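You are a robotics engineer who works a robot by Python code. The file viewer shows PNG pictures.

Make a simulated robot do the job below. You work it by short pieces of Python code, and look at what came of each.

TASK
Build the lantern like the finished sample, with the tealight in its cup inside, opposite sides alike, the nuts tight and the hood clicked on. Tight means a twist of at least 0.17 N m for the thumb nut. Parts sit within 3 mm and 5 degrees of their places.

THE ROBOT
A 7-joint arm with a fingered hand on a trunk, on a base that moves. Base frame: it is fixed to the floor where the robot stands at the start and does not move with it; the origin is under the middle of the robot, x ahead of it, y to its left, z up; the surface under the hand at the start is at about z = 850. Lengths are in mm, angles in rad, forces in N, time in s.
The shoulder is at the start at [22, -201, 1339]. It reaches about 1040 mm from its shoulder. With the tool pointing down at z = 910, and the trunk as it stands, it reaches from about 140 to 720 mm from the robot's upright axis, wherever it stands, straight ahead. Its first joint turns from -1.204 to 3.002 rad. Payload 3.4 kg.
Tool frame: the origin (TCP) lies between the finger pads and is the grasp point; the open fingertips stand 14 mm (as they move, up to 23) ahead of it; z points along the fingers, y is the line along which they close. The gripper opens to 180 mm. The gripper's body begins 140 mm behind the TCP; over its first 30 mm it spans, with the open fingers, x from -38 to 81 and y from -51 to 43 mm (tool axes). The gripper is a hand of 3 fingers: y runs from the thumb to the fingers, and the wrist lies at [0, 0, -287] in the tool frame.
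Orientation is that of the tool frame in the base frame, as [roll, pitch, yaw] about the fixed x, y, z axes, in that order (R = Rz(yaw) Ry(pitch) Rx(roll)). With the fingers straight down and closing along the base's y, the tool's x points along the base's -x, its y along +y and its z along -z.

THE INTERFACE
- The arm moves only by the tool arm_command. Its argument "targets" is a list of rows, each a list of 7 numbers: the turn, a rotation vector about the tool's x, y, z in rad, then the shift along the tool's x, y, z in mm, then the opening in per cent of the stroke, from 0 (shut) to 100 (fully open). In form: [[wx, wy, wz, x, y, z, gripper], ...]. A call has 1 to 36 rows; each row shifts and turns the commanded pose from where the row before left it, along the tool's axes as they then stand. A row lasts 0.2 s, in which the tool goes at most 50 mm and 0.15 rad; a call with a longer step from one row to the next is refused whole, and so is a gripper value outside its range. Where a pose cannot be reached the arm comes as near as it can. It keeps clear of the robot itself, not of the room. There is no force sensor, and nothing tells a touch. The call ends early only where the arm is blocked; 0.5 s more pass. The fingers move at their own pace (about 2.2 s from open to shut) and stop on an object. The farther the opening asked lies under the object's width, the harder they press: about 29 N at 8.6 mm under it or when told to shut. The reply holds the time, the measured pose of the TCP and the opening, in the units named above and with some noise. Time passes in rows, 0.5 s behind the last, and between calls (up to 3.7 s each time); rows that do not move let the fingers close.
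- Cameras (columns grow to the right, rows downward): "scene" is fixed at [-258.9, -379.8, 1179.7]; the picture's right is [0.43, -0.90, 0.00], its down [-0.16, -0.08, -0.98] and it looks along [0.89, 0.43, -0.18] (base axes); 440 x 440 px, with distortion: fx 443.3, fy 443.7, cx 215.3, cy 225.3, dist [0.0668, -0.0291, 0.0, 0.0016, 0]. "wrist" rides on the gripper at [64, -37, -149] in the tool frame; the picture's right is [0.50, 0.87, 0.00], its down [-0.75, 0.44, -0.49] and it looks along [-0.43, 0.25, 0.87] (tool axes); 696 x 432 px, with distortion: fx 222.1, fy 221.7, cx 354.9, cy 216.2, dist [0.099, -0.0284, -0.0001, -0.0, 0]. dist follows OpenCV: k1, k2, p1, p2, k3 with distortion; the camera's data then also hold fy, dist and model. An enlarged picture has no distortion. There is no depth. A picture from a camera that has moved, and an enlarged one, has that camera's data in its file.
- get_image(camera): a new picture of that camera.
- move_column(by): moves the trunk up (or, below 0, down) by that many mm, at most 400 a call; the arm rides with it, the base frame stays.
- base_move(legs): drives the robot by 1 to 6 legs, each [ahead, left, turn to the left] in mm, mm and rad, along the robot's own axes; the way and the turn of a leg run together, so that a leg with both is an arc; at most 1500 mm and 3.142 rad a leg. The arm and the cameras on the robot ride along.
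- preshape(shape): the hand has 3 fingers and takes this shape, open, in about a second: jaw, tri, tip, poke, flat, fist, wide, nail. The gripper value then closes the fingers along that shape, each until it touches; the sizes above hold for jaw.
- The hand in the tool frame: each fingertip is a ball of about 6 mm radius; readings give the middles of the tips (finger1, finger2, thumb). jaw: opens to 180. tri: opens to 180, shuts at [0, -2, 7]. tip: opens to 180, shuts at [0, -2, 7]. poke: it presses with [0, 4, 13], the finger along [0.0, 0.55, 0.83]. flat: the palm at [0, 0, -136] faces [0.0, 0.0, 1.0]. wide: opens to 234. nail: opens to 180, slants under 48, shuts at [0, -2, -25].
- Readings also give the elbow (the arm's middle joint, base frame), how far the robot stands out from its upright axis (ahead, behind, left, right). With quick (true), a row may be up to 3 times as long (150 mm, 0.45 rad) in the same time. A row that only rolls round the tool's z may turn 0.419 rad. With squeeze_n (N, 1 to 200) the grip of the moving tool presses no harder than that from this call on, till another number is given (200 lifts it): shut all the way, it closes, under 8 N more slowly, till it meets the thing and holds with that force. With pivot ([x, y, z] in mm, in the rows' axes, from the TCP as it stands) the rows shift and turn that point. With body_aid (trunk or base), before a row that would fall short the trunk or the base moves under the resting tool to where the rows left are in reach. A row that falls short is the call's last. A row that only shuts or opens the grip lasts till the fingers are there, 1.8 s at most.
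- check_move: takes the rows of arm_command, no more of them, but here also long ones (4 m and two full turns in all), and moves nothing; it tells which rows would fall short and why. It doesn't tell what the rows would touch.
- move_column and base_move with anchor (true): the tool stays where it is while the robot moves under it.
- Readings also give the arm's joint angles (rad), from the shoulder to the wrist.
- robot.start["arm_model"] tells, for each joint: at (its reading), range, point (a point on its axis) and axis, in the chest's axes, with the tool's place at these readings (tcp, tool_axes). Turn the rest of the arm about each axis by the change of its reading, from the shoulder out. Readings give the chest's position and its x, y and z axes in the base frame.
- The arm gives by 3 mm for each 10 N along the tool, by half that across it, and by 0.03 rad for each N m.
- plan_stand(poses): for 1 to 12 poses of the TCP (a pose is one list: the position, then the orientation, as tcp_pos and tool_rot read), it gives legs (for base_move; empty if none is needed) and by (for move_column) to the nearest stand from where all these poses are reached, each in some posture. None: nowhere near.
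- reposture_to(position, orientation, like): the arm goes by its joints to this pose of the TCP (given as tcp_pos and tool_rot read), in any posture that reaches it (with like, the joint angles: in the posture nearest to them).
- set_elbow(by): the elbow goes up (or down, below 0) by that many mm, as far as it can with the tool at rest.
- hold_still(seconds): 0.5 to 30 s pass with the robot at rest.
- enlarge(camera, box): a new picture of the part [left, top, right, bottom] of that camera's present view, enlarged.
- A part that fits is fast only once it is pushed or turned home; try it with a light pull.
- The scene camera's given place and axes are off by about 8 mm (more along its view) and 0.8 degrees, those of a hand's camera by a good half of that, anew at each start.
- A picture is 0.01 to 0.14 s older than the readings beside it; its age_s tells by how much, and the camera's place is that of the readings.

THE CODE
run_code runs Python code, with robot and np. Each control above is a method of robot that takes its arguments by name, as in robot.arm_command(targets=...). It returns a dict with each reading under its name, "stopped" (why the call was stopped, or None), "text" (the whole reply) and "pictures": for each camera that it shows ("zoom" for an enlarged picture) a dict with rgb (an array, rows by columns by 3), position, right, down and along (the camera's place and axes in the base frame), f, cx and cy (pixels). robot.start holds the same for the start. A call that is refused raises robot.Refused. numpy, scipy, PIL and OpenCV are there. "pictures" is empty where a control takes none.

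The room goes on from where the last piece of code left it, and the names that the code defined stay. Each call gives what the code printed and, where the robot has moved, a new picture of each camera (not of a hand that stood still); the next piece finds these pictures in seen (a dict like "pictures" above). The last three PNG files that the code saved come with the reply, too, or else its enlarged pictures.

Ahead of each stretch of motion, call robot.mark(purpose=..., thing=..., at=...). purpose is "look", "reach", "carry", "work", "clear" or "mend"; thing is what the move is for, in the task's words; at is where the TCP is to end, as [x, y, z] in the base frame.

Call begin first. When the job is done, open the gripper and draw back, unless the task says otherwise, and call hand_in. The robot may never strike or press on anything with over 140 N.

Request:
begin()

```text
The code runs in /workdir/runs/start0.
time_s: 0.0
tcp_pos: [485.3, -323.9, 1101.9]
tool_rot: [3.141, -0.001, -3.141]
opening: 179.6
shape: jaw
fingertips: [[83.6, 48.4, 6.4], [-83.8, 48.5, 7.2], [0.0, -95.3, 7.0]]
joint angles: [1.302, 1.145, -1.091, 2.122, 1.592, -1.827, -0.618]
elbow: [205.0, -541.4, 1303.2]
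trunk travel left (down, up): [-444.0, 98.0]
robot x, y, heading: [-3.6, 1.0, -0.002]
stands out: [578.0, 256.0, 239.0, 626.0]
chest position: [4.1, -7.4, 1338.1]
chest axes: [[1.0, 0.0, -0.0077], [0.0, 1.0, 0.0052], [0.0077, -0.0052, 1.0]]
at 0 s; pictures: scene, wrist
```

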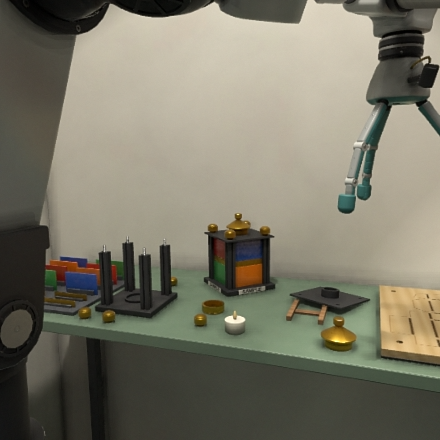

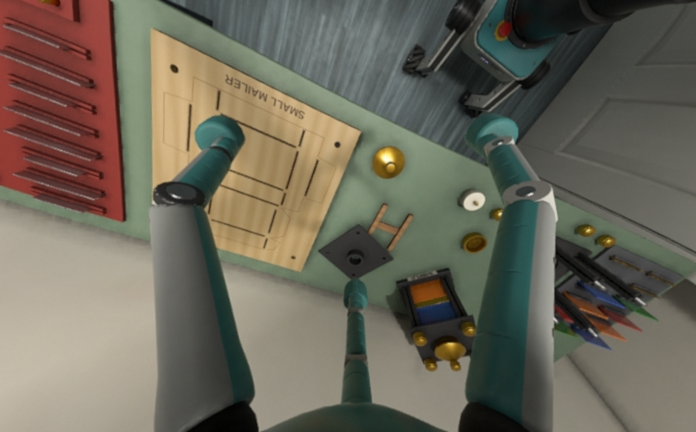

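```python
print(robot.start.keys())
print(robot.start['arm_model'])
print(robot.start['text'])
for k,v in robot.start['pictures'].items():
    print(k,{a:b for a,b in v.items() if a!='rgb'})
from PIL import Image
def sv(p,name): Image.fromarray(p['rgb']).save(name)
r=robot.enlarge(camera='scene',box=[190,200,290,300]); sv(r['pictures']['zoom'],'a.png'); print(r['text'])
print({a:b for a,b in r['pictures']['zoom'].items() if a!='rgb'}, r['pictures']['zoom']['rgb'].shape)
r=robot.enlarge(camera='scene',box=[40,220,190,340]); sv(r['pictures']['zoom'],'b.png')
r=robot.enlarge(camera='scene',box=[180,260,380,360]); sv(r['pictures']['zoom'],'c.png')
```

```text
dict_keys(['stopped', 'text', 'time_s', 'tcp_pos', 'tool_rot', 'opening', 'shape', 'fingertips', 'joint angles', 'elbow', 'trunk travel left (down, up)', 'robot x, y, heading', 'stands out', 'chest position', 'chest axes', 'pictures', 'arm_model'])
{'at': [1.30271, 1.14563, -1.09118, 2.12267, 1.59157, -1.82753, -0.61872], 'range': [[-1.15192, 2.96706], [-0.40143, 2.56563], [-2.56563, 2.56563], [0.03491, 2.51327], [-2.86234, 2.86234], [-2.00713, 2.00713], [-3.00197, 3.00197]], 'point': [[16.9, -119.0, 1.2], [16.9, -194.0, 1.6], [62.8, -299.2, -10.4], [198.9, -532.9, -30.8], [288.5, -461.8, -1.2], [477.4, -309.4, 60.2], [477.9, -309.9, 5.2]], 'axis': [[0.0, -1.0, 0.0052], [-0.2627, -0.005, -0.9649], [0.3979, -0.9116, -0.1036], [-0.1725, -0.1852, 0.9674], [0.5586, 0.7905, 0.251], [0.8147, -0.5798, 0.0128], [0.0087, -0.0098, -0.9999]], 'slides': [False, False, False, False, False, False, False], 'tcp': [479.9, -312.2, -227.0], 'tool_axes': [[-1.0, -0.0002, -0.0087], [-0.0001, 1.0, -0.0098], [0.0087, -0.0098, -0.9999]]}
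time_s: 0.0
tcp_pos: [485.3, -323.9, 1101.9]
tool_rot: [3.141, -0.001, -3.141]
opening: 179.6
shape: jaw
fingertips: [[83.6, 48.4, 6.4], [-83.8, 48.5, 7.2], [0.0, -95.3, 7.0]]
joint angles: [1.302, 1.145, -1.091, 2.122, 1.592, -1.827, -0.618]
elbow: [205.0, -541.4, 1303.2]
trunk travel left (down, up): [-444.0, 98.0]
robot x, y, heading: [-3.6, 1.0, -0.002]
stands out: [578.0, 256.0, 239.0, 626.0]
chest position: [4.1, -7.4, 1338.1]
chest axes: [[1.0, 0.0, -0.0077], [0.0, 1.0, 0.0052], [0.0077, -0.0052, 1.0]]
scene {'position': array([-258.9, -379.8, 1179.7]), 'right': array([ 0.4324, -0.9017,  0.    ]), 'down': array([-0.1607, -0.0771, -0.984 ]), 'along': array([ 0.8872,  0.4255, -0.1783]), 'f': 443.3, 'cx': 215.3, 'cy': 225.3, 'fy': 443.7, 'dist': array([ 0.0668, -0.0291,  0.    ,  0.0016,  0.    ]), 'model': 'radial', 'age_s': 0.088}
wrist {'position': array([ 421.6, -360.9, 1252. ]), 'right': array([-0.5003,  0.8658,  0.0012]), 'down': array([0.754 , 0.435 , 0.4922]), 'along': array([ 0.4256,  0.2471, -0.8705]), 'f': 222.1, 'cx': 354.9, 'cy': 216.2, 'fy': 221.7, 'dist': array([ 0.099 , -0.0284, -0.0001, -0.    ,  0.    ]), 'model': 'radial', 'age_s': 0.04}
4.41 times; it has an f, cx and cy of its own
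{'position': array([-258.9, -379.8, 1179.7]), 'right': array([ 0.4324, -0.9017,  0.    ]), 'down': array([-0.1607, -0.0771, -0.984 ]), 'along': array([ 0.8872,  0.4255, -0.1783]), 'f': 1954.2, 'cx': 111.5, 'cy': 111.3, 'age_s': 0.088} (440, 440, 3)
at 0 s; pictures: a.png, b.png, c.png
```

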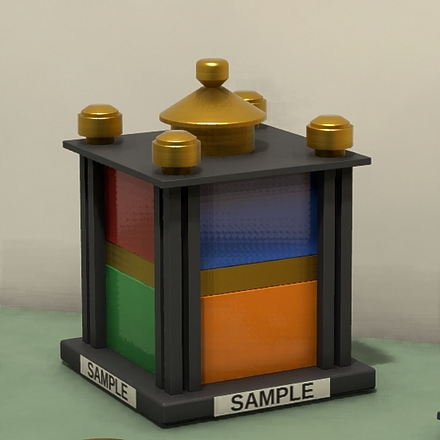

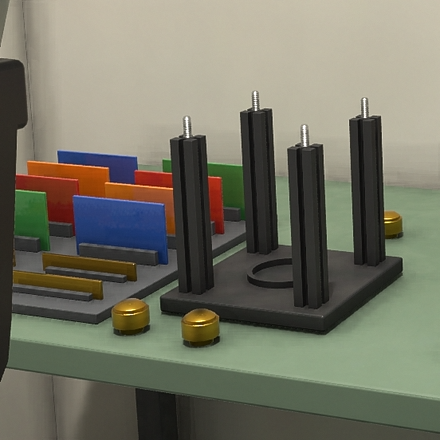

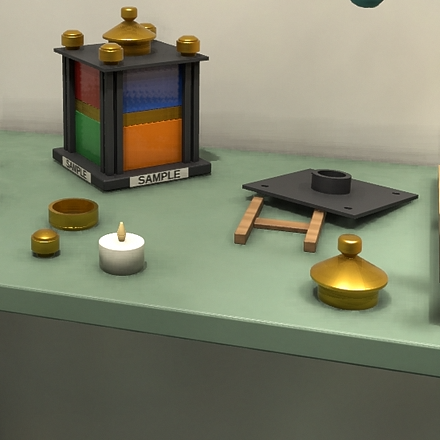

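```python
def zoom(cam,box,name):
    r=robot.enlarge(camera=cam,box=box); p=r['pictures']['zoom']; sv(p,name); return p
z1=zoom('wrist',[390,260,490,380],'a.png')
z2=zoom('wrist',[540,210,696,360],'b.png')
z3=zoom('wrist',[310,130,510,290],'c.png')
print(z1['rgb'].shape,z2['rgb'].shape,z3['rgb'].shape)
```

```text
(434, 696, 3) (434, 696, 3) (434, 696, 3)
at 0 s; pictures: a.png, b.png, c.png
```

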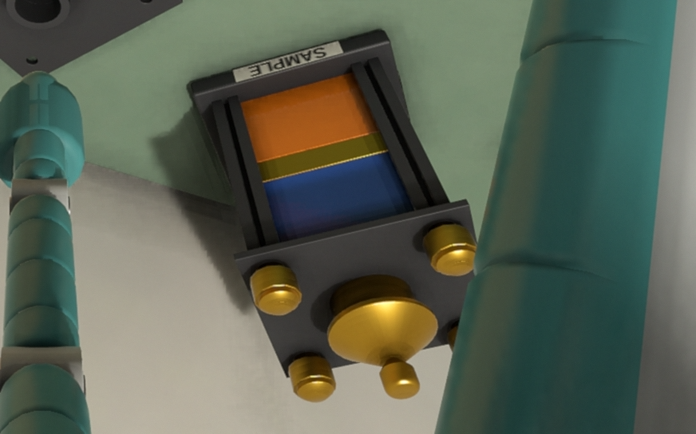

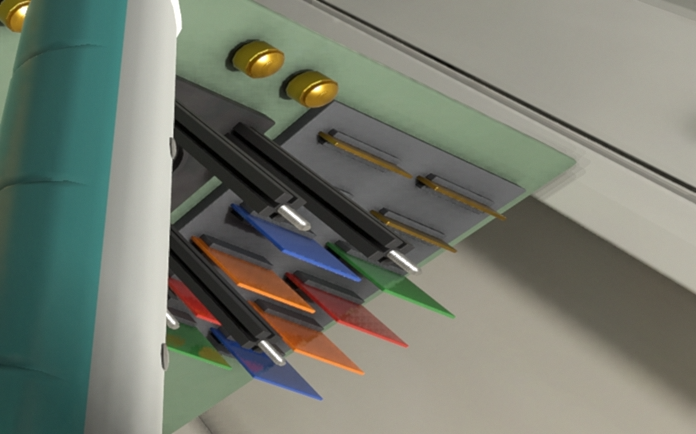

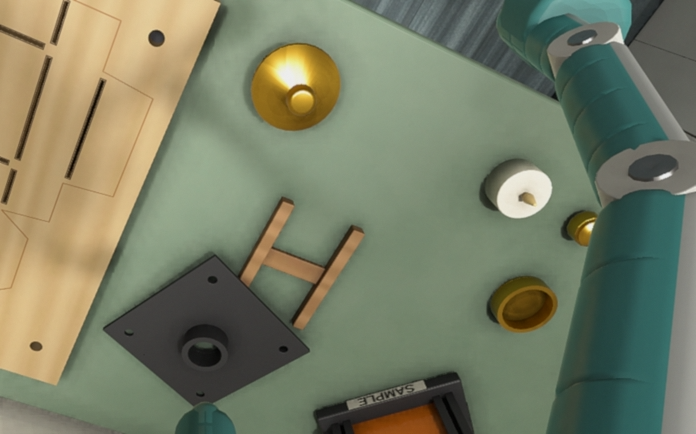

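```python
z4=zoom('scene',[35,245,115,325],'a.png')
z5=zoom('scene',[95,232,185,322],'b.png')
z6=zoom('scene',[280,270,375,365],'c.png')
```

```text
at 0 s; pictures: a.png, b.png, c.png
```

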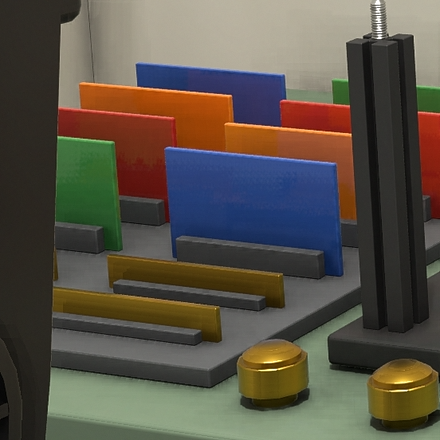

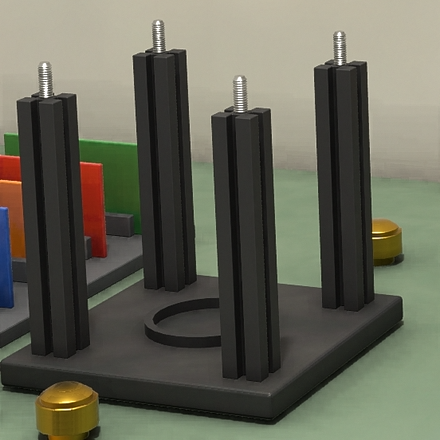

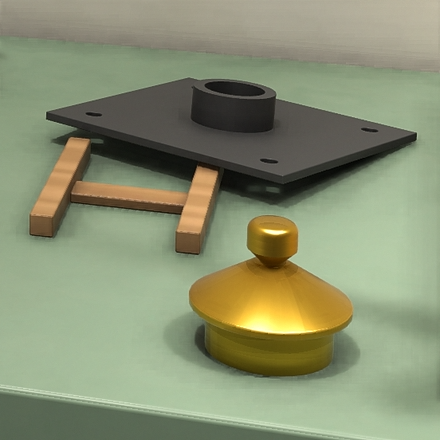

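```python
import cv2
np.set_printoptions(precision=2,suppress=True,linewidth=160)
def ray(p,u,v):
    f=p['f']; fy=p.get('fy',f)
    if 'dist' in p and p['dist'] is not None:
        K=np.array([[f,0,p['cx']],[0,fy,p['cy']],[0,0,1.]])
        x,y=cv2.undistortPointsIter(np.array([[[u,v]]],float),K,np.array(p['dist'],float),None,None,(3,50,1e-9))[0,0]
    else: x,y=(u-p['cx'])/f,(v-p['cy'])/fy
    d=x*np.array(p['right'])+y*np.array(p['down'])+np.array(p['along'])
    return np.array(p['position'],float),d/np.linalg.norm(d)
def onz(p,u,v,z):
    o,d=ray(p,u,v); return o+d*(z-o[2])/d[2]
def proj(p,X):
    X=np.atleast_2d(np.array(X,float))-p['position']
    c=np.stack([X@p['right'],X@p['down'],X@p['along']],1)
    x,y=c[:,0]/c[:,2],c[:,1]/c[:,2]
    if 'dist' in p and p['dist'] is not None:
        k1,k2,p1,p2,k3=p['dist']; r2=x*x+y*y; s=1+k1*r2+k2*r2*r2+k3*r2**3
        x,y=x*s+2*p1*x*y+p2*(r2+2*x*x), y*s+p1*(r2+2*y*y)+2*p2*x*y
    return np.stack([p['f']*x+p['cx'],p.get('fy',p['f'])*y+p['cy']],1)
def tri(*obs):
    A=np.zeros((3,3));b=np.zeros(3);rs=[]
    for p,u,v in obs:
        o,d=ray(p,u,v);M=np.eye(3)-np.outer(d,d);A+=M;b+=M@o;rs.append((o,d))
    X=np.linalg.solve(A,b)
    return X,[round(float(np.linalg.norm(np.cross(X-o,d))),1) for o,d in rs]
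S0=robot.start['pictures']['scene'];W0=robot.start['pictures']['wrist']
zs=zoom('scene',[190,200,290,300],'t.png'); zc=zoom('scene',[180,260,380,360],'t.png')
print('hood knob',tri((z6,272,222),(z3,301,100)))
print('lid collar',tri((z6,233,89),(z3,203,352)))
print('lid c near',tri((z6,284,177),(z3,215,255)))
print('lid c left',tri((z6,47,112),(z3,310,350)))
print('lid c right',tri((z6,416,133),(z3,104,328)))
print('H1',tri((z6,41,216),(z3,357,229)))
print('H2',tri((z6,186,234),(z3,287,201)))
print('flame',tri((zc,121,222),(z3,535,203)))
print('cup',tri((zc,73,208),(z3,525,306)))
print('sample knob',tri((zs,212,61),(z1,402,384)))
print('sample lid corners',tri((zs,164,181),(z1,467,202)),tri((zs,371,157),(z1,235,256)))
print('sample base corners',tri((zs,163,404),(z1,387,38)),tri((zs,376,373),(z1,188,90)))
print('nut',tri((z4,274,345),(z2,320,93)),tri((z4,403,366),(z2,266,60)))
print('studs',tri((z5,45,62),(z2,417,270)),tri((z5,240,75),(z2,309,228)),tri((z5,158,20),(z2,283,363)),tri((z5,339,32),(z2,177,326)))
import os; os.remove('t.png')
```

```text
hood knob (array([ 489.55, -254.36,  886.28]), [1.7, 1.7])
lid collar (array([ 708.01, -197.17,  864.04]), [1.4, 1.4])
lid c near (array([ 628.23, -234.26,  853.72]), [3.0, 3.0])
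lid c left (array([ 668.94, -116.82,  853.32]), [2.1, 2.1])
lid c right (array([ 742.02, -275.68,  843.62]), [3.5, 3.5])
H1 (array([ 558.9 , -147.52,  845.02]), [1.1, 1.1])
H2 (array([ 565.74, -207.36,  845.06]), [1.4, 1.4])
flame (array([471.11, -68.97, 874.24]), [1.1, 1.1])
cup (array([547.18,  13.07, 848.02]), [0.8, 0.8])
sample knob (array([ 721.59,   28.94, 1015.15]), [0.5, 0.5])
sample lid corners (array([636.7 ,  20.13, 966.02]), [0.4, 0.4]) (array([729.71, -59.98, 968.55]), [0.6, 0.6])
sample base corners (array([633.49,  18.98, 847.85]), [0.8, 0.8]) (array([735.45, -63.66, 846.56]), [0.9, 0.9])
nut (array([409.67, 237.3 , 850.63]), [0.2, 0.2]) (array([411.43, 178.12, 851.15]), [0.5, 0.5])
studs (array([461.85, 224.62, 973.68]), [0.5, 0.5]) (array([472.35, 131.85, 975.69]), [1.2, 1.2]) (array([554.96, 234.89, 974.42]), [1.1, 1.1]) (array([564.61, 141.46, 975.37]), [1.1, 1.1])
at 0 s; pictures: 011_zoom.png, 012_zoom.png
```

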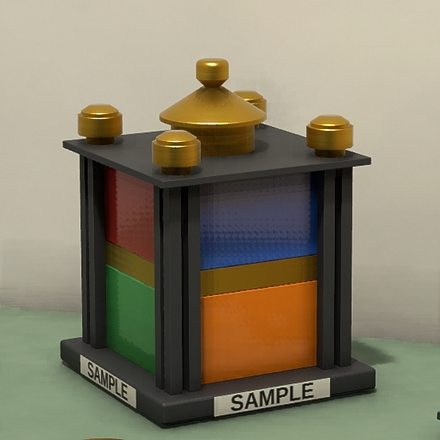

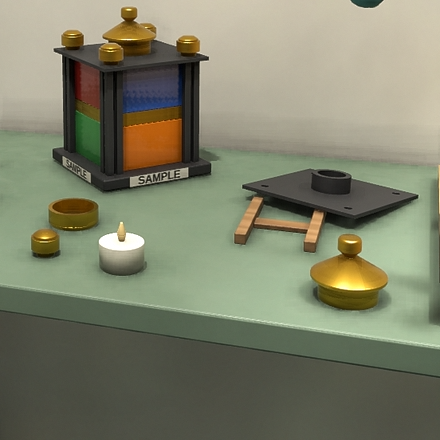

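```python
h1=zoom('scene',[260,40,440,220],'a.png')
h2=zoom('wrist',[380,0,640,160],'b.png')
h3=zoom('scene',[0,220,220,440],'c.png')
print('table edge',onz(S0,45,318,836),onz(S0,439,378,836),onz(z2,575,160,836))
print('rack',onz(z2,335,100,844),onz(z2,527,190,844))
print('panes',tri((z4,166,149),(z2,360,279)),tri((z4,336,164),(z2,275,250)))
print('green L', tri((z4,115,141),(z2,385,287)))
print('blue far', tri((z4,136,65),(z2,322,399)))
print('orange far', tri((z4,80,84),(z2,364,374)))
print('nut far',onz(z5,386,222,852),'nut mid',onz(zc,46,232,852))
print('base wheels',onz(W0,412,60,30),onz(W0,470,104,30),onz(W0,462,15,60),onz(W0,535,75,60))
P=lambda x,y,z,yaw:[x,y,z,np.pi,0,yaw]
for poses in ([P(490,-254,880,np.pi),P(708,-197,860,np.pi),P(620,420,880,np.pi/2),P(620,420,1030,np.pi/2),P(513,183,1050,np.pi),P(410,237,850,np.pi)],):
    r=robot.plan_stand(poses=poses); print(r['text'])
```

```text
table edge [361.74 297.81 836.  ] [ 446.63 -410.36  836.  ] [347.49 496.32 836.  ]
rack [407.74 263.04 844.  ] [384.04 481.27 844.  ]
panes (array([502.51, 378.11, 885.82]), [2.0, 2.0]) (array([516.28, 296.59, 884.47]), [0.3, 0.3])
green L (array([497.86, 402.2 , 887.21]), [1.6, 1.6])
blue far (array([612.24, 503.6 , 884.45]), [2.7, 2.7])
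orange far (array([571.88, 499.11, 885.  ]), [2.7, 2.7])
nut far [665.64 178.73 852.  ] nut mid [471.9    2.34 852.  ]
base wheels [ 211.64 -191.45   30.  ] [212.49 153.19  30.  ] [  13.28 -112.55   60.  ] [  7.53 300.31  60.  ]
legs: [[225.0, 225.0, 0.0]]
by: 0.0
at 0 s; pictures: scene, wrist, a.png, b.png, c.png
```

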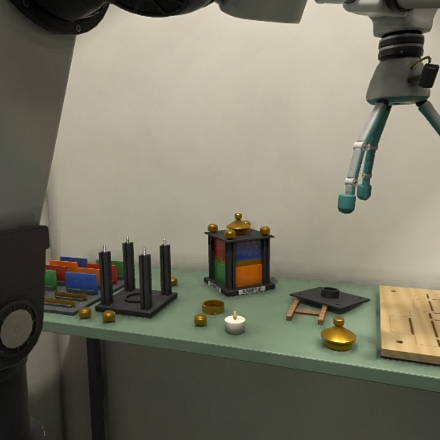

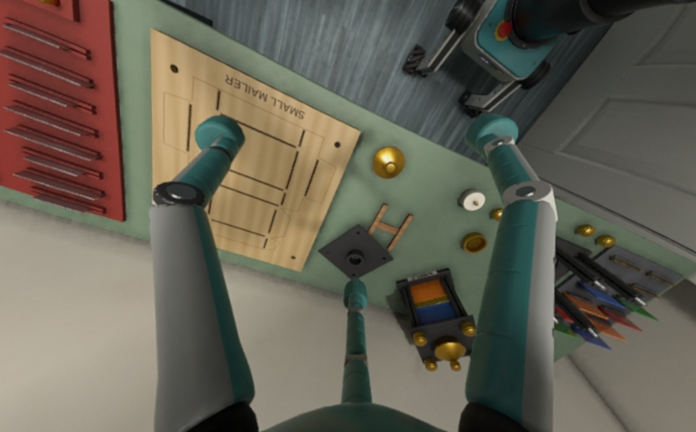

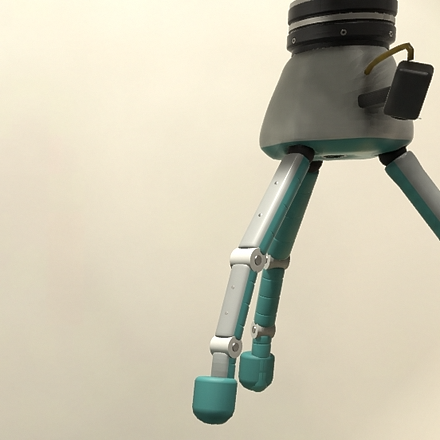

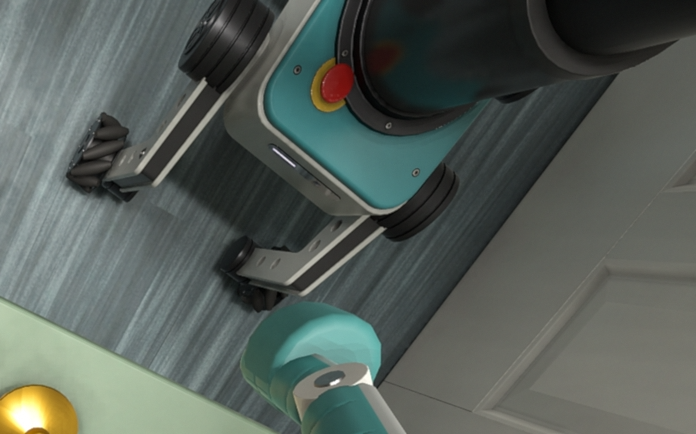

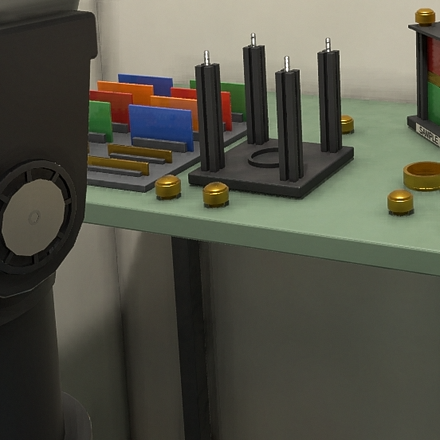

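```python
print('wall/floor',onz(h2,385,385,0),onz(h2,500,230,0),onz(h2,615,75,0))
for x in (400,450,500,550):
    o,d=ray(S0,95,400); print('leg',o+d*(x-o[0])/d[0])
print('trunk silhouette')
for uv in ((48,230),(45,290),(38,340),(28,370),(28,420),(70,50),(50,180)):
    o,d=ray(S0,*uv); t=-(o[:2]@d[:2])/(d[:2]@d[:2]); X=o+t*d; print(uv,X,np.linalg.norm(X[:2]))
print('wall behind',onz(z3,0,398,836),onz(z1,90,160,836),onz(z2,165,430,836))
g1=zoom('wrist',[480,0,696,300],'a.png')
g2=zoom('scene',[0,0,300,300],'b.png')
g3=zoom('scene',[325,160,385,220],'c.png')
from scipy.spatial.transform import Rotation as Rot
AM=robot.start['arm_model']
q0=np.array(AM['at']);PT=np.array(AM['point']);AX=np.array(AM['axis']);AX/=np.linalg.norm(AX,axis=1)[:,None]
RNG=np.array(AM['range'])
def fk(q):
    R=np.eye(3);t=np.zeros(3);pts=[]
    for i in range(7):
        pts.append(R@PT[i]+t)
        Ri=Rot.from_rotvec(AX[i]*(q[i]-q0[i])).as_matrix()
        t=t+R@(PT[i]-Ri@PT[i]);R=R@Ri
    return R@np.array(AM['tcp'])+t,R@np.array(AM['tool_axes']).T,np.array(pts)
print(fk(q0)); print(np.linalg.norm(PT[3]-PT[1]),np.linalg.norm(PT[5]-PT[3]))
```

```text
wall/floor [223.36 523.9    0.  ] [-56.38 486.55   0.  ] [-283.04  456.29    0.  ]
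leg [400.   212.91 658.19]
leg [450.   257.89 618.61]
leg [500.   302.87 579.04]
leg [550.   347.84 539.46]
trunk silhouette
(48, 230) [  53.37  -50.63 1098.27] 73.56376357074961
(45, 290) [  49.43  -45.61 1038.38] 67.25981679875831
(38, 340) [ 43.39 -38.42 987.34] 57.95173414102611
(28, 370) [ 36.01 -30.39 957.19] 47.11608881218711
(28, 420) [ 33.87 -28.2  903.59] 44.06938776637686
(70, 50) [  70.22  -76.1  1263.02] 103.55144381086575
(50, 180) [  56.3   -54.57 1146.36] 78.40787935898271
wall behind [ 869.83 -318.48  836.  ] [837.04 -75.92 836.  ] [754.52 533.64 836.  ]
(array([ 479.9, -312.2, -227. ]), array([[-1.  , -0.  ,  0.01],
       [-0.  ,  1.  , -0.01],
       [-0.01, -0.01, -1.  ]]), array([[  16.9, -119. ,    1.2],
       [  16.9, -194. ,    1.6],
       [  62.8, -299.2,  -10.4],
       [ 198.9, -532.9,  -30.8],
       [ 288.5, -461.8,   -1.2],
       [ 477.4, -309.4,   60.2],
       [ 477.9, -309.9,    5.2]]))
386.0401144958902 368.50440974295003
at 0 s; pictures: a.png, b.png, c.png
```

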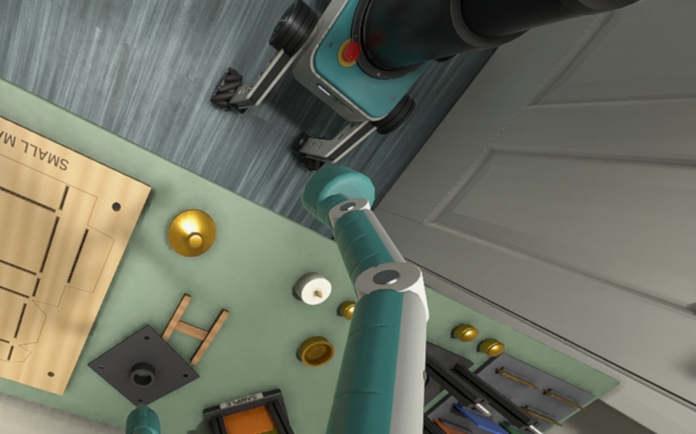

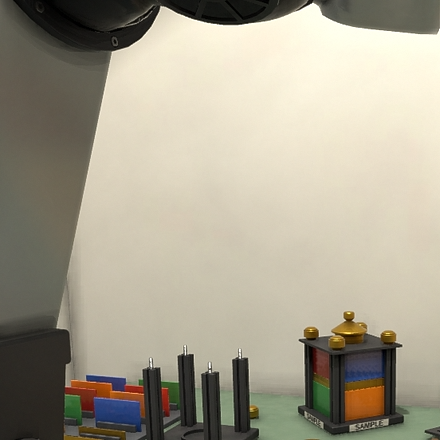

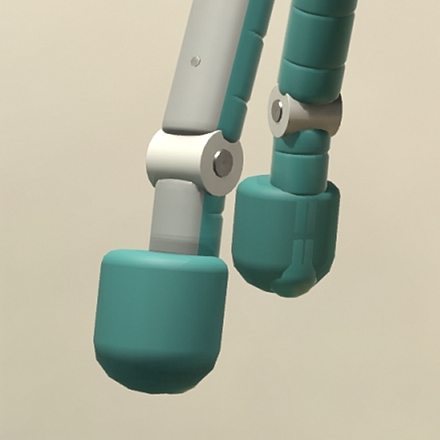

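```python
for i in range(4):
    r=robot.get_image(camera='wrist'); p=r['pictures']['wrist']
    print(r.get('tcp_pos'),r.get('tool_rot'),p['position'],np.array(p['along'])*1000,r.get('time_s'))
print(r['text']); print(r.keys())
r=robot.check_move(targets=[[0,0,0,0,100,0,100]]); print(r['text']); print(r.keys())
from scipy.optimize import least_squares
def Rtool(psi): return Rot.from_euler('xyz',[np.pi,0,np.pi+psi]).as_matrix()
def ik(pos,R,stand,qs,dz=0):
    Rc=Rot.from_euler('z',stand[2]).as_matrix(); c=np.array([stand[0],stand[1],1338+dz])+Rc@np.array([7,-8,0])
    pl=Rc.T@(np.array(pos)-c);Rl=Rc.T@R
    mid=RNG.mean(1);hw=(RNG[:,1]-RNG[:,0])/2
    def f(q):
        p,Rq,_=fk(q);return np.r_[(p-pl),300*Rot.from_matrix(Rl.T@Rq).as_rotvec(),0.5*((q-mid)/hw)**3]
    s=least_squares(f,qs,bounds=(RNG[:,0],RNG[:,1]));return s.x,np.linalg.norm(s.fun[:6]),Rc@fk(s.x)[2][3]+c
st=(110,190,0.13)
for nm,pos,psi in [('cup',(547,13,850),0),('base',(513,183,860),0),('base hi',(513,183,1040),0),('base hi',(513,183,1040),1.68),('base hi',(513,183,1040),-1.46),('far',(618,462,880),1.68),('far',(618,462,880),-1.46),('far hi',(618,462,1000),-1.46),('nut',(411,178,850),0),('lid',(708,-197,865),0),('hood',(490,-254,880),0),('stud',(472,132,980),0)]:
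    print(nm,psi,*ik(pos,Rtool(psi),st,q0))
```

```text
None None [ 421.6 -360.9 1252. ] [ 425.6  247.1 -870.5] None
None None [ 421.6 -360.9 1252. ] [ 425.6  247.1 -870.5] None
None None [ 421.6 -360.9 1252. ] [ 425.6  247.1 -870.5] None
None None [ 421.6 -360.9 1252. ] [ 425.6  247.1 -870.5] None
taken
dict_keys(['stopped', 'text', 'taken', 'pictures'])
every row is in reach
fingertips at the last pose, as now bent (base frame): [[401.0, -175.0, 1097.0], [567.0, -175.0, 1097.0], [484.0, -319.0, 1097.0]]
dict_keys(['stopped', 'text', 'every row is in reach', 'fingertips at the last pose, as now bent (base frame)', 'pictures'])
cup 0 [ 0.96  1.06 -1.52  2.24  1.04 -1.38 -0.23] 0.0007225156382110963 [ 377.82 -302.72 1220.44]
base 0 [ 1.18  0.66 -1.76  2.21  1.07 -1.43  0.18] 0.000697792193748411 [ 482.72 -177.46 1213.82]
base hi 0 [ 1.72  0.68 -1.77  2.37  1.58 -1.41  0.24] 0.0014012644411333546 [ 501.73 -180.91 1384.23]
base hi 1.68 [ 1.72  0.68 -1.77  2.37  1.58 -1.41 -1.44] 0.0013837435290963397 [ 501.73 -180.92 1384.2 ]
base hi -1.46 [ 1.73  0.68 -1.77  2.37  1.58 -1.41  1.7 ] 0.001446844570918531 [ 501.7  -180.93 1384.36]
far 1.68 [ 1.3  -0.12 -1.69  1.26  1.34 -1.4  -1.71] 0.0009698956318193304 [ 510.16  116.17 1234.18]
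far -1.46 [ 1.29 -0.12 -1.68  1.26  1.33 -1.41  1.43] 0.0009125640018308435 [ 509.49  115.9  1231.65]
far hi -1.46 [ 1.55 -0.09 -1.69  1.38  1.58 -1.45  1.49] 0.0008398304562898444 [ 528.51  107.03 1329.95]
nut 0 [ 1.06  0.66 -1.83  2.43  0.87 -1.51  0.39] 0.0016576233178680166 [ 462.95 -183.22 1177.74]
lid 0 [ 1.06  1.13 -1.38  1.61  1.35 -1.31 -0.95] 0.0001972600459217512 [ 374.08 -316.23 1252.15]
hood 0 [ 0.22  1.73 -0.89  2.22  1.27 -0.95 -0.78] 0.0006321948152627025 [ 221.36 -385.97 1381.77]
stud 0 [ 0.77  0.7  -1.02  2.51  1.18 -2.01  0.12] 2.065058441616247 [ 417.02 -203.17 1128.64]
at 0 s; pictures: scene, wrist
```

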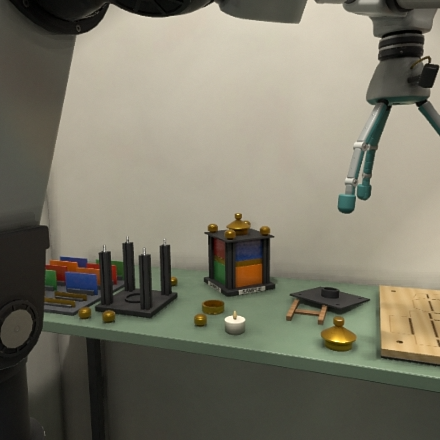

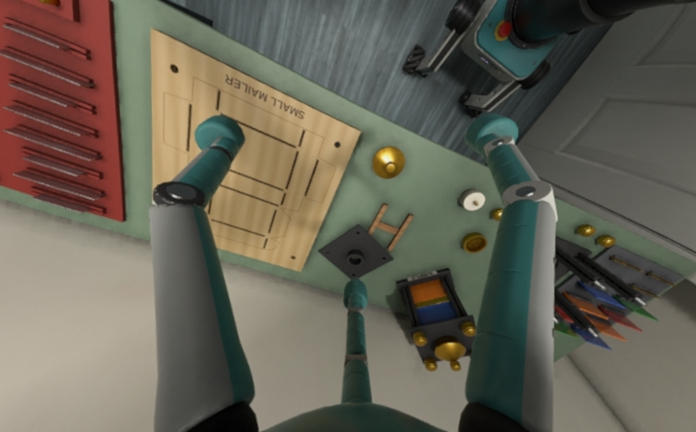

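```python
T=[('far',(618,462,880),-1.46),('far hi',(618,462,1030),-1.46),('nut',(411,178,850),0),('nut hi',(411,178,1020),0),('lid',(708,-197,865),0),('hood',(490,-254,880),0),('hood hi',(490,-254,1040),0),('stud',(472,132,990),0),('base hi',(513,183,1060),0)]
for st in [(60,170,0.0),(50,150,0.13),(30,170,0.13),(70,130,0.13)]:
    print(st)
    qs=np.array([1.18,0.66,-1.76,2.21,1.07,-1.43,0.18])
    for nm,pos,psi in T:
        q,e,el=ik(pos,Rtool(psi),st,qs); print('  ',nm,q,round(e,2),el.round())
```

```text
(60, 170, 0.0)
   far [ 1.27 -0.4  -1.66  0.83  1.34 -1.38  1.15] 11.12 [ 409.  147. 1235.]
   far hi [ 1.53 -0.4  -1.58  0.89  1.55 -1.55  1.18] 0.13 [ 425.  148. 1326.]
   nut [ 1.18  0.48 -1.84  2.23  1.02 -1.44  0.26] 0.0 [ 410. -184. 1199.]
   nut hi [ 1.7   0.48 -1.8   2.41  1.53 -1.37  0.35] 0.0 [ 437. -182. 1381.]
   lid [ 1.21  0.79 -1.48  1.29  1.37 -1.34 -1.05] 0.0 [ 360. -282. 1239.]
   hood [ 0.82  1.36 -1.24  2.06  1.25 -1.29 -0.86] 0.0 [ 171. -403. 1276.]
   hood hi [ 1.32  1.46 -1.34  2.17  1.54 -1.56 -0.86] 0.0 [ 157. -411. 1330.]
   stud [ 1.59  0.61 -1.79  2.3   1.45 -1.4   0.12] 0.0 [ 417. -227. 1341.]
   base hi [ 1.77  0.46 -1.75  2.12  1.68 -1.39  0.06] 0.0 [ 437. -173. 1406.]
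(50, 150, 0.13)
   far [ 1.29 -0.4  -1.67  0.64  1.41 -1.37  1.09] 0.18 [ 402.  173. 1242.]
   far hi [ 1.56 -0.3  -1.62  0.9   1.59 -1.53  1.22] 0.0 [ 437.  142. 1333.]
   nut [ 1.17  0.56 -1.81  2.24  1.02 -1.44  0.32] 0.0 [ 433. -184. 1199.]
   nut hi [ 1.69  0.56 -1.8   2.42  1.52 -1.38  0.41] 0.0 [ 460. -181. 1375.]
   lid [ 1.16  0.94 -1.44  1.4   1.37 -1.33 -0.98] 0.0 [ 369. -307. 1244.]
   hood [ 0.5   1.5  -0.98  2.13  1.26 -1.21 -0.78] 0.0 [ 191. -421. 1303.]
   hood hi [ 0.    1.87 -0.22  2.24  1.68 -1.22 -0.82] 0.0 [ 178. -410. 1447.]
   stud [ 1.57  0.71 -1.77  2.32  1.44 -1.42  0.18] 0.0 [ 440. -230. 1336.]
   base hi [ 1.76  0.55 -1.75  2.14  1.67 -1.41  0.12] 0.0 [ 458. -177. 1401.]
(30, 170, 0.13)
   far [ 1.28 -0.37 -1.62  0.62  1.37 -1.38  1.04] 0.01 [ 387.  184. 1239.]
   far hi [ 1.56 -0.26 -1.62  0.89  1.59 -1.53  1.17] 0.0 [ 423.  150. 1333.]
   nut [ 1.16  0.62 -1.78  2.23  1.03 -1.44  0.24] 0.0 [ 404. -184. 1201.]
   nut hi [ 1.68  0.63 -1.79  2.41  1.52 -1.4   0.33] 0.0 [ 431. -185. 1370.]
   lid [ 1.17  0.9  -1.43  1.26  1.39 -1.33 -1.07] 0.0 [ 359. -275. 1242.]
   hood [ 0.58  1.48 -1.03  2.04  1.29 -1.22 -0.85] 0.0 [ 178. -398. 1298.]
   hood hi [-0.08  1.86 -0.15  2.15  1.7  -1.23 -0.89] 0.0 [ 167. -389. 1443.]
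   stud [ 1.56  0.76 -1.76  2.29  1.44 -1.43  0.1 ] 0.0 [ 410. -227. 1333.]
   base hi [ 1.75  0.6  -1.75  2.11  1.66 -1.42  0.05] 0.0 [ 433. -173. 1397.]
(70, 130, 0.13)
   far [ 1.28 -0.4  -1.66  0.72  1.38 -1.37  1.17] 3.83 [ 421.  153. 1240.]
   far hi [ 1.55 -0.34 -1.61  0.9   1.59 -1.53  1.25] 0.0 [ 449.  135. 1332.]
   nut [ 1.18  0.5  -1.84  2.25  1.01 -1.45  0.4 ] 0.0 [ 460. -181. 1197.]
   nut hi [ 1.7   0.49 -1.8   2.43  1.52 -1.37  0.49] 0.0 [ 488. -175. 1381.]
   lid [ 1.15  0.97 -1.45  1.51  1.35 -1.33 -0.89] 0.0 [ 380. -336. 1245.]
   hood [ 0.43  1.52 -0.94  2.21  1.21 -1.2  -0.7 ] 0.0 [ 206. -442. 1307.]
   hood hi [ 0.07  1.88 -0.28  2.33  1.66 -1.21 -0.75] 0.0 [ 191. -430. 1452.]
   stud [ 1.58  0.65 -1.79  2.35  1.43 -1.41  0.27] 0.0 [ 469. -231. 1339.]
   base hi [ 1.77  0.51 -1.76  2.16  1.67 -1.4   0.19] 0.0 [ 483. -180. 1406.]
at 0 s; pictures: none, as the robot has not moved
```

```python
LOG=[]
def keep(r,tag=''):
    global last
    last=r
    LOG.append((tag,r))
    return r
robot.mark(purpose='reach',thing='cup',at=[585,-44,1102])
r=keep(robot.base_move(legs=[[62,172,0.2]]),'base')
print(r['text'])
```

```text
time_s: 2.2
tcp_pos: [581.7, -36.4, 1103.1]
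tool_rot: [3.14, -0.001, -2.944]
opening: 179.6
shape: jaw
fingertips: [[83.6, 48.4, 6.4], [-83.8, 48.5, 7.2], [0.0, -95.3, 7.0]]
joint angles: [1.302, 1.145, -1.091, 2.122, 1.592, -1.827, -0.618]
elbow: [343.0, -305.3, 1304.2]
trunk travel left (down, up): [-444.0, 98.0]
robot x, y, heading: [43.8, 183.3, 0.195]
stands out: [578.0, 274.0, 258.0, 626.0]
chest position: [49.4, 179.7, 1337.7]
chest axes: [[0.9806, 0.1957, -0.0078], [-0.1957, 0.9807, 0.0048], [0.0086, -0.0032, 1.0]]
at 2 s; pictures: scene, wrist
```

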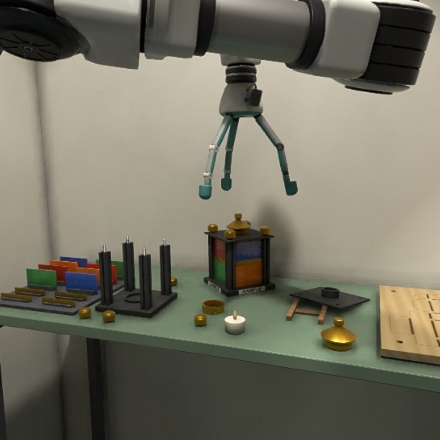

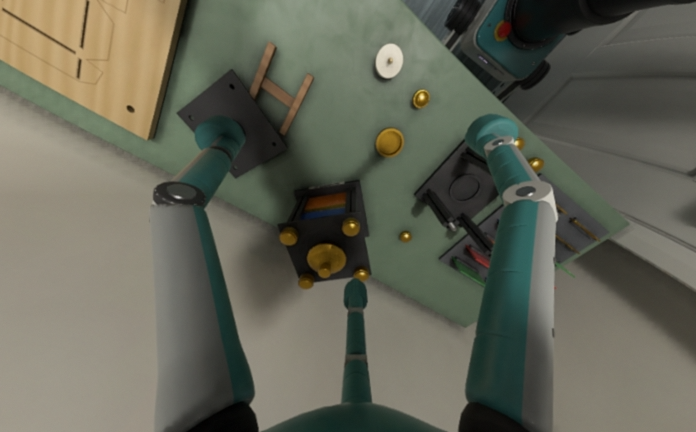

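```python
S1=last['pictures']['scene'];W1=last['pictures']['wrist']
def Z(cam,box):
    return robot.enlarge(camera=cam,box=[float(b) for b in box])['pictures']['zoom']
def zc_(cam,u,v,k=6):
    w,h=(696,432) if cam=='wrist' else (440,440)
    a,b=w/k/2,h/k/2
    u=min(max(u,a),w-a);v=min(max(v,b),h-b)
    return Z(cam,[u-a,v-b,u+a,v+b])
def show(p,name,s=1,crop=None,pts=None,gain=1.0,lines=None):
    im=p['rgb'] if isinstance(p,dict) else p
    if gain!=1: im=(255*(im/255.)**(1/gain)).astype(np.uint8)
    x0=y0=0
    if crop is not None: x0,y0,x1,y1=crop; im=im[y0:y1,x0:x1]
    im=cv2.resize(im,None,fx=s,fy=s,interpolation=cv2.INTER_CUBIC) if s!=1 else im.copy()
    im=np.ascontiguousarray(im)
    T=lambda u:(int(round(((u[0]-x0+.5)*s-.5)*16)),int(round(((u[1]-y0+.5)*s-.5)*16)))
    if pts is not None:
        for u in pts: cv2.circle(im,T(u),24,(255,0,255),-1,cv2.LINE_AA,4)
    if lines is not None:
        for a,b in lines: cv2.line(im,T(a),T(b),(0,255,255),1,cv2.LINE_AA,4)
    if name: Image.fromarray(im).save(name)
    return im
w1a=zc_('wrist',400,125); w1b=zc_('wrist',455,190); s1a=zc_('scene',220,315)
w1c=zc_('wrist',390,65); w1d=zc_('wrist',325,255); w1e=zc_('wrist',275,95); w1f=zc_('wrist',405,235)
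print({a:b for a,b in w1a.items() if a!='rgb'})
show(w1a,'a.png',1.5);show(w1b,'b.png',1.5,gain=1.6);show(s1a,'c.png',2)
```

```text
Traceback (most recent call last):
  File "code10", line 1, in <module>
    S1=last['pictures']['scene'];W1=last['pictures']['wrist']
       ~~~~~~~~~~~~~~~~^^^^^^^^^
KeyError: 'scene'
at 2 s; pictures: none, as the robot has not moved
```

```python
s1b=zc_('scene',36,280); s1c=zc_('scene',90,280); s1d=zc_('scene',240,262); s1e=zc_('scene',135,268); s1f=zc_('scene',135,295); s1g=zc_('scene',240,240)
show(s1b,'a.png',2);show(s1c,'b.png',2);show(s1d,'c.png',2,gain=1.3)
```

```text
Traceback (most recent call last):
  File "code11", line 1, in <module>
    s1b=zc_('scene',36,280); s1c=zc_('scene',90,280); s1d=zc_('scene',240,262); s1e=zc_('scene',135,268); s1f=zc_('scene',135,295); s1g=zc_('scene',240,240)
        ^^^
NameError: name 'zc_' is not defined
at 2 s; pictures: none, as the robot has not moved
```

```python
S1=seen['scene'];W1=seen['wrist']
def Z(cam,box):
    return robot.enlarge(camera=cam,box=[float(b) for b in box])['pictures']['zoom']
def zc_(cam,u,v,k=6):
    w,h=(696,432) if cam=='wrist' else (440,440)
    a,b=w/k/2,h/k/2
    u=min(max(u,a),w-a);v=min(max(v,b),h-b)
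    return Z(cam,[u-a,v-b,u+a,v+b])
def show(p,name,s=1,crop=None,pts=None,gain=1.0,lines=None):
    im=p['rgb'] if isinstance(p,dict) else p
    if gain!=1: im=(255*(im/255.)**(1/gain)).astype(np.uint8)
    x0=y0=0
    if crop is not None: x0,y0,x1,y1=crop; im=im[y0:y1,x0:x1]
    im=cv2.resize(im,None,fx=s,fy=s,interpolation=cv2.INTER_CUBIC) if s!=1 else im.copy()
    im=np.ascontiguousarray(im)
    T=lambda u:(int(round(((u[0]-x0+.5)*s-.5)*16)),int(round(((u[1]-y0+.5)*s-.5)*16)))
    if pts is not None:
        for u in pts: cv2.circle(im,T(u),24,(255,0,255),-1,cv2.LINE_AA,4)
    if lines is not None:
        for a,b in lines: cv2.line(im,T(a),T(b),(0,255,255),1,cv2.LINE_AA,4)
    if name: Image.fromarray(im).save(name)
    return im
w1a=zc_('wrist',400,125); w1b=zc_('wrist',455,190); s1a=zc_('scene',220,315)
w1c=zc_('wrist',390,65); w1d=zc_('wrist',325,255); w1e=zc_('wrist',275,95); w1f=zc_('wrist',405,235)
print({a:b for a,b in w1a.items() if a!='rgb'})
show(w1a,'a.png',1.5);show(w1b,'b.png',1.5,gain=1.6);show(s1a,'c.png',2)
```

```text
{'position': array([ 527.9,  -86.7, 1252.4]), 'right': array([-0.66,  0.75,  0.  ]), 'down': array([0.65, 0.58, 0.49]), 'along': array([ 0.37,  0.33, -0.87]), 'f': 1362.5, 'cx': 78.5, 'cy': 762.5, 'age_s': 0.036}
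at 2 s; pictures: a.png, b.png, c.png
```

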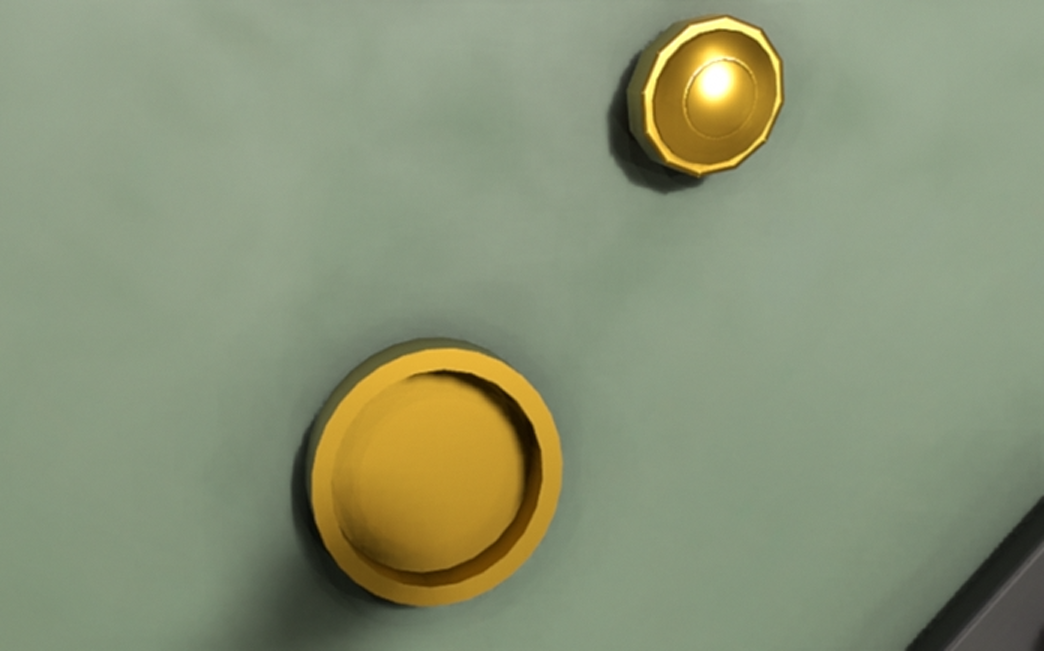

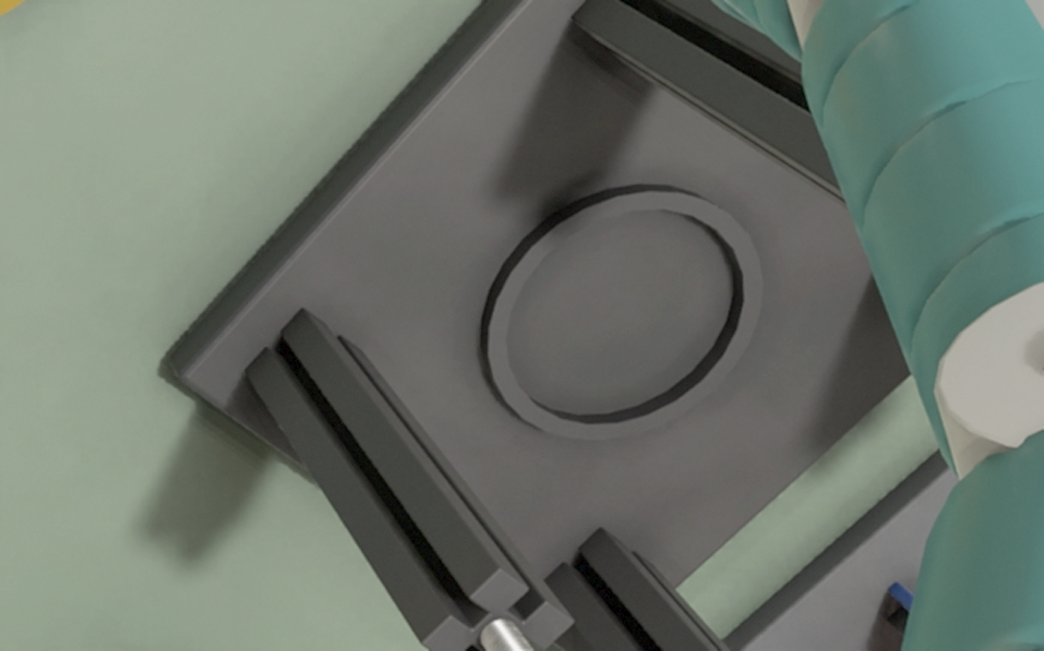

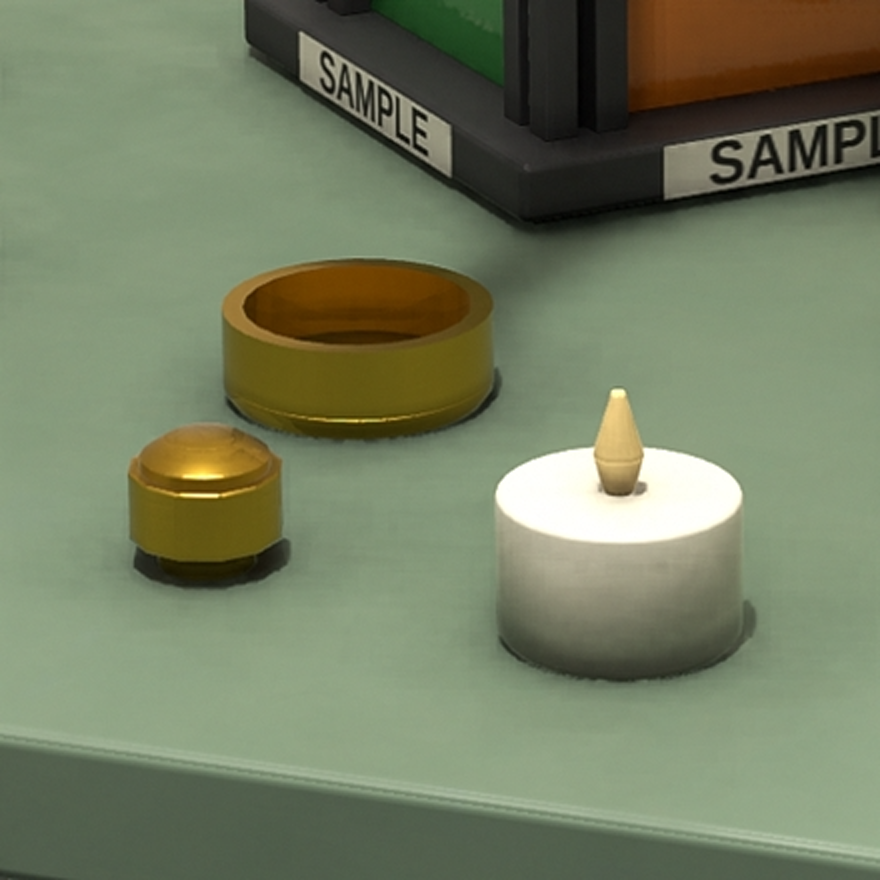

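```python
s1b=zc_('scene',36,280); s1c=zc_('scene',90,280); s1d=zc_('scene',240,262); s1e=zc_('scene',135,268); s1f=zc_('scene',135,295); s1g=zc_('scene',240,240)
show(s1b,'a.png',2);show(s1c,'b.png',2);show(s1d,'c.png',2,gain=1.3)
```

```text
at 2 s; pictures: a.png, b.png, c.png
```

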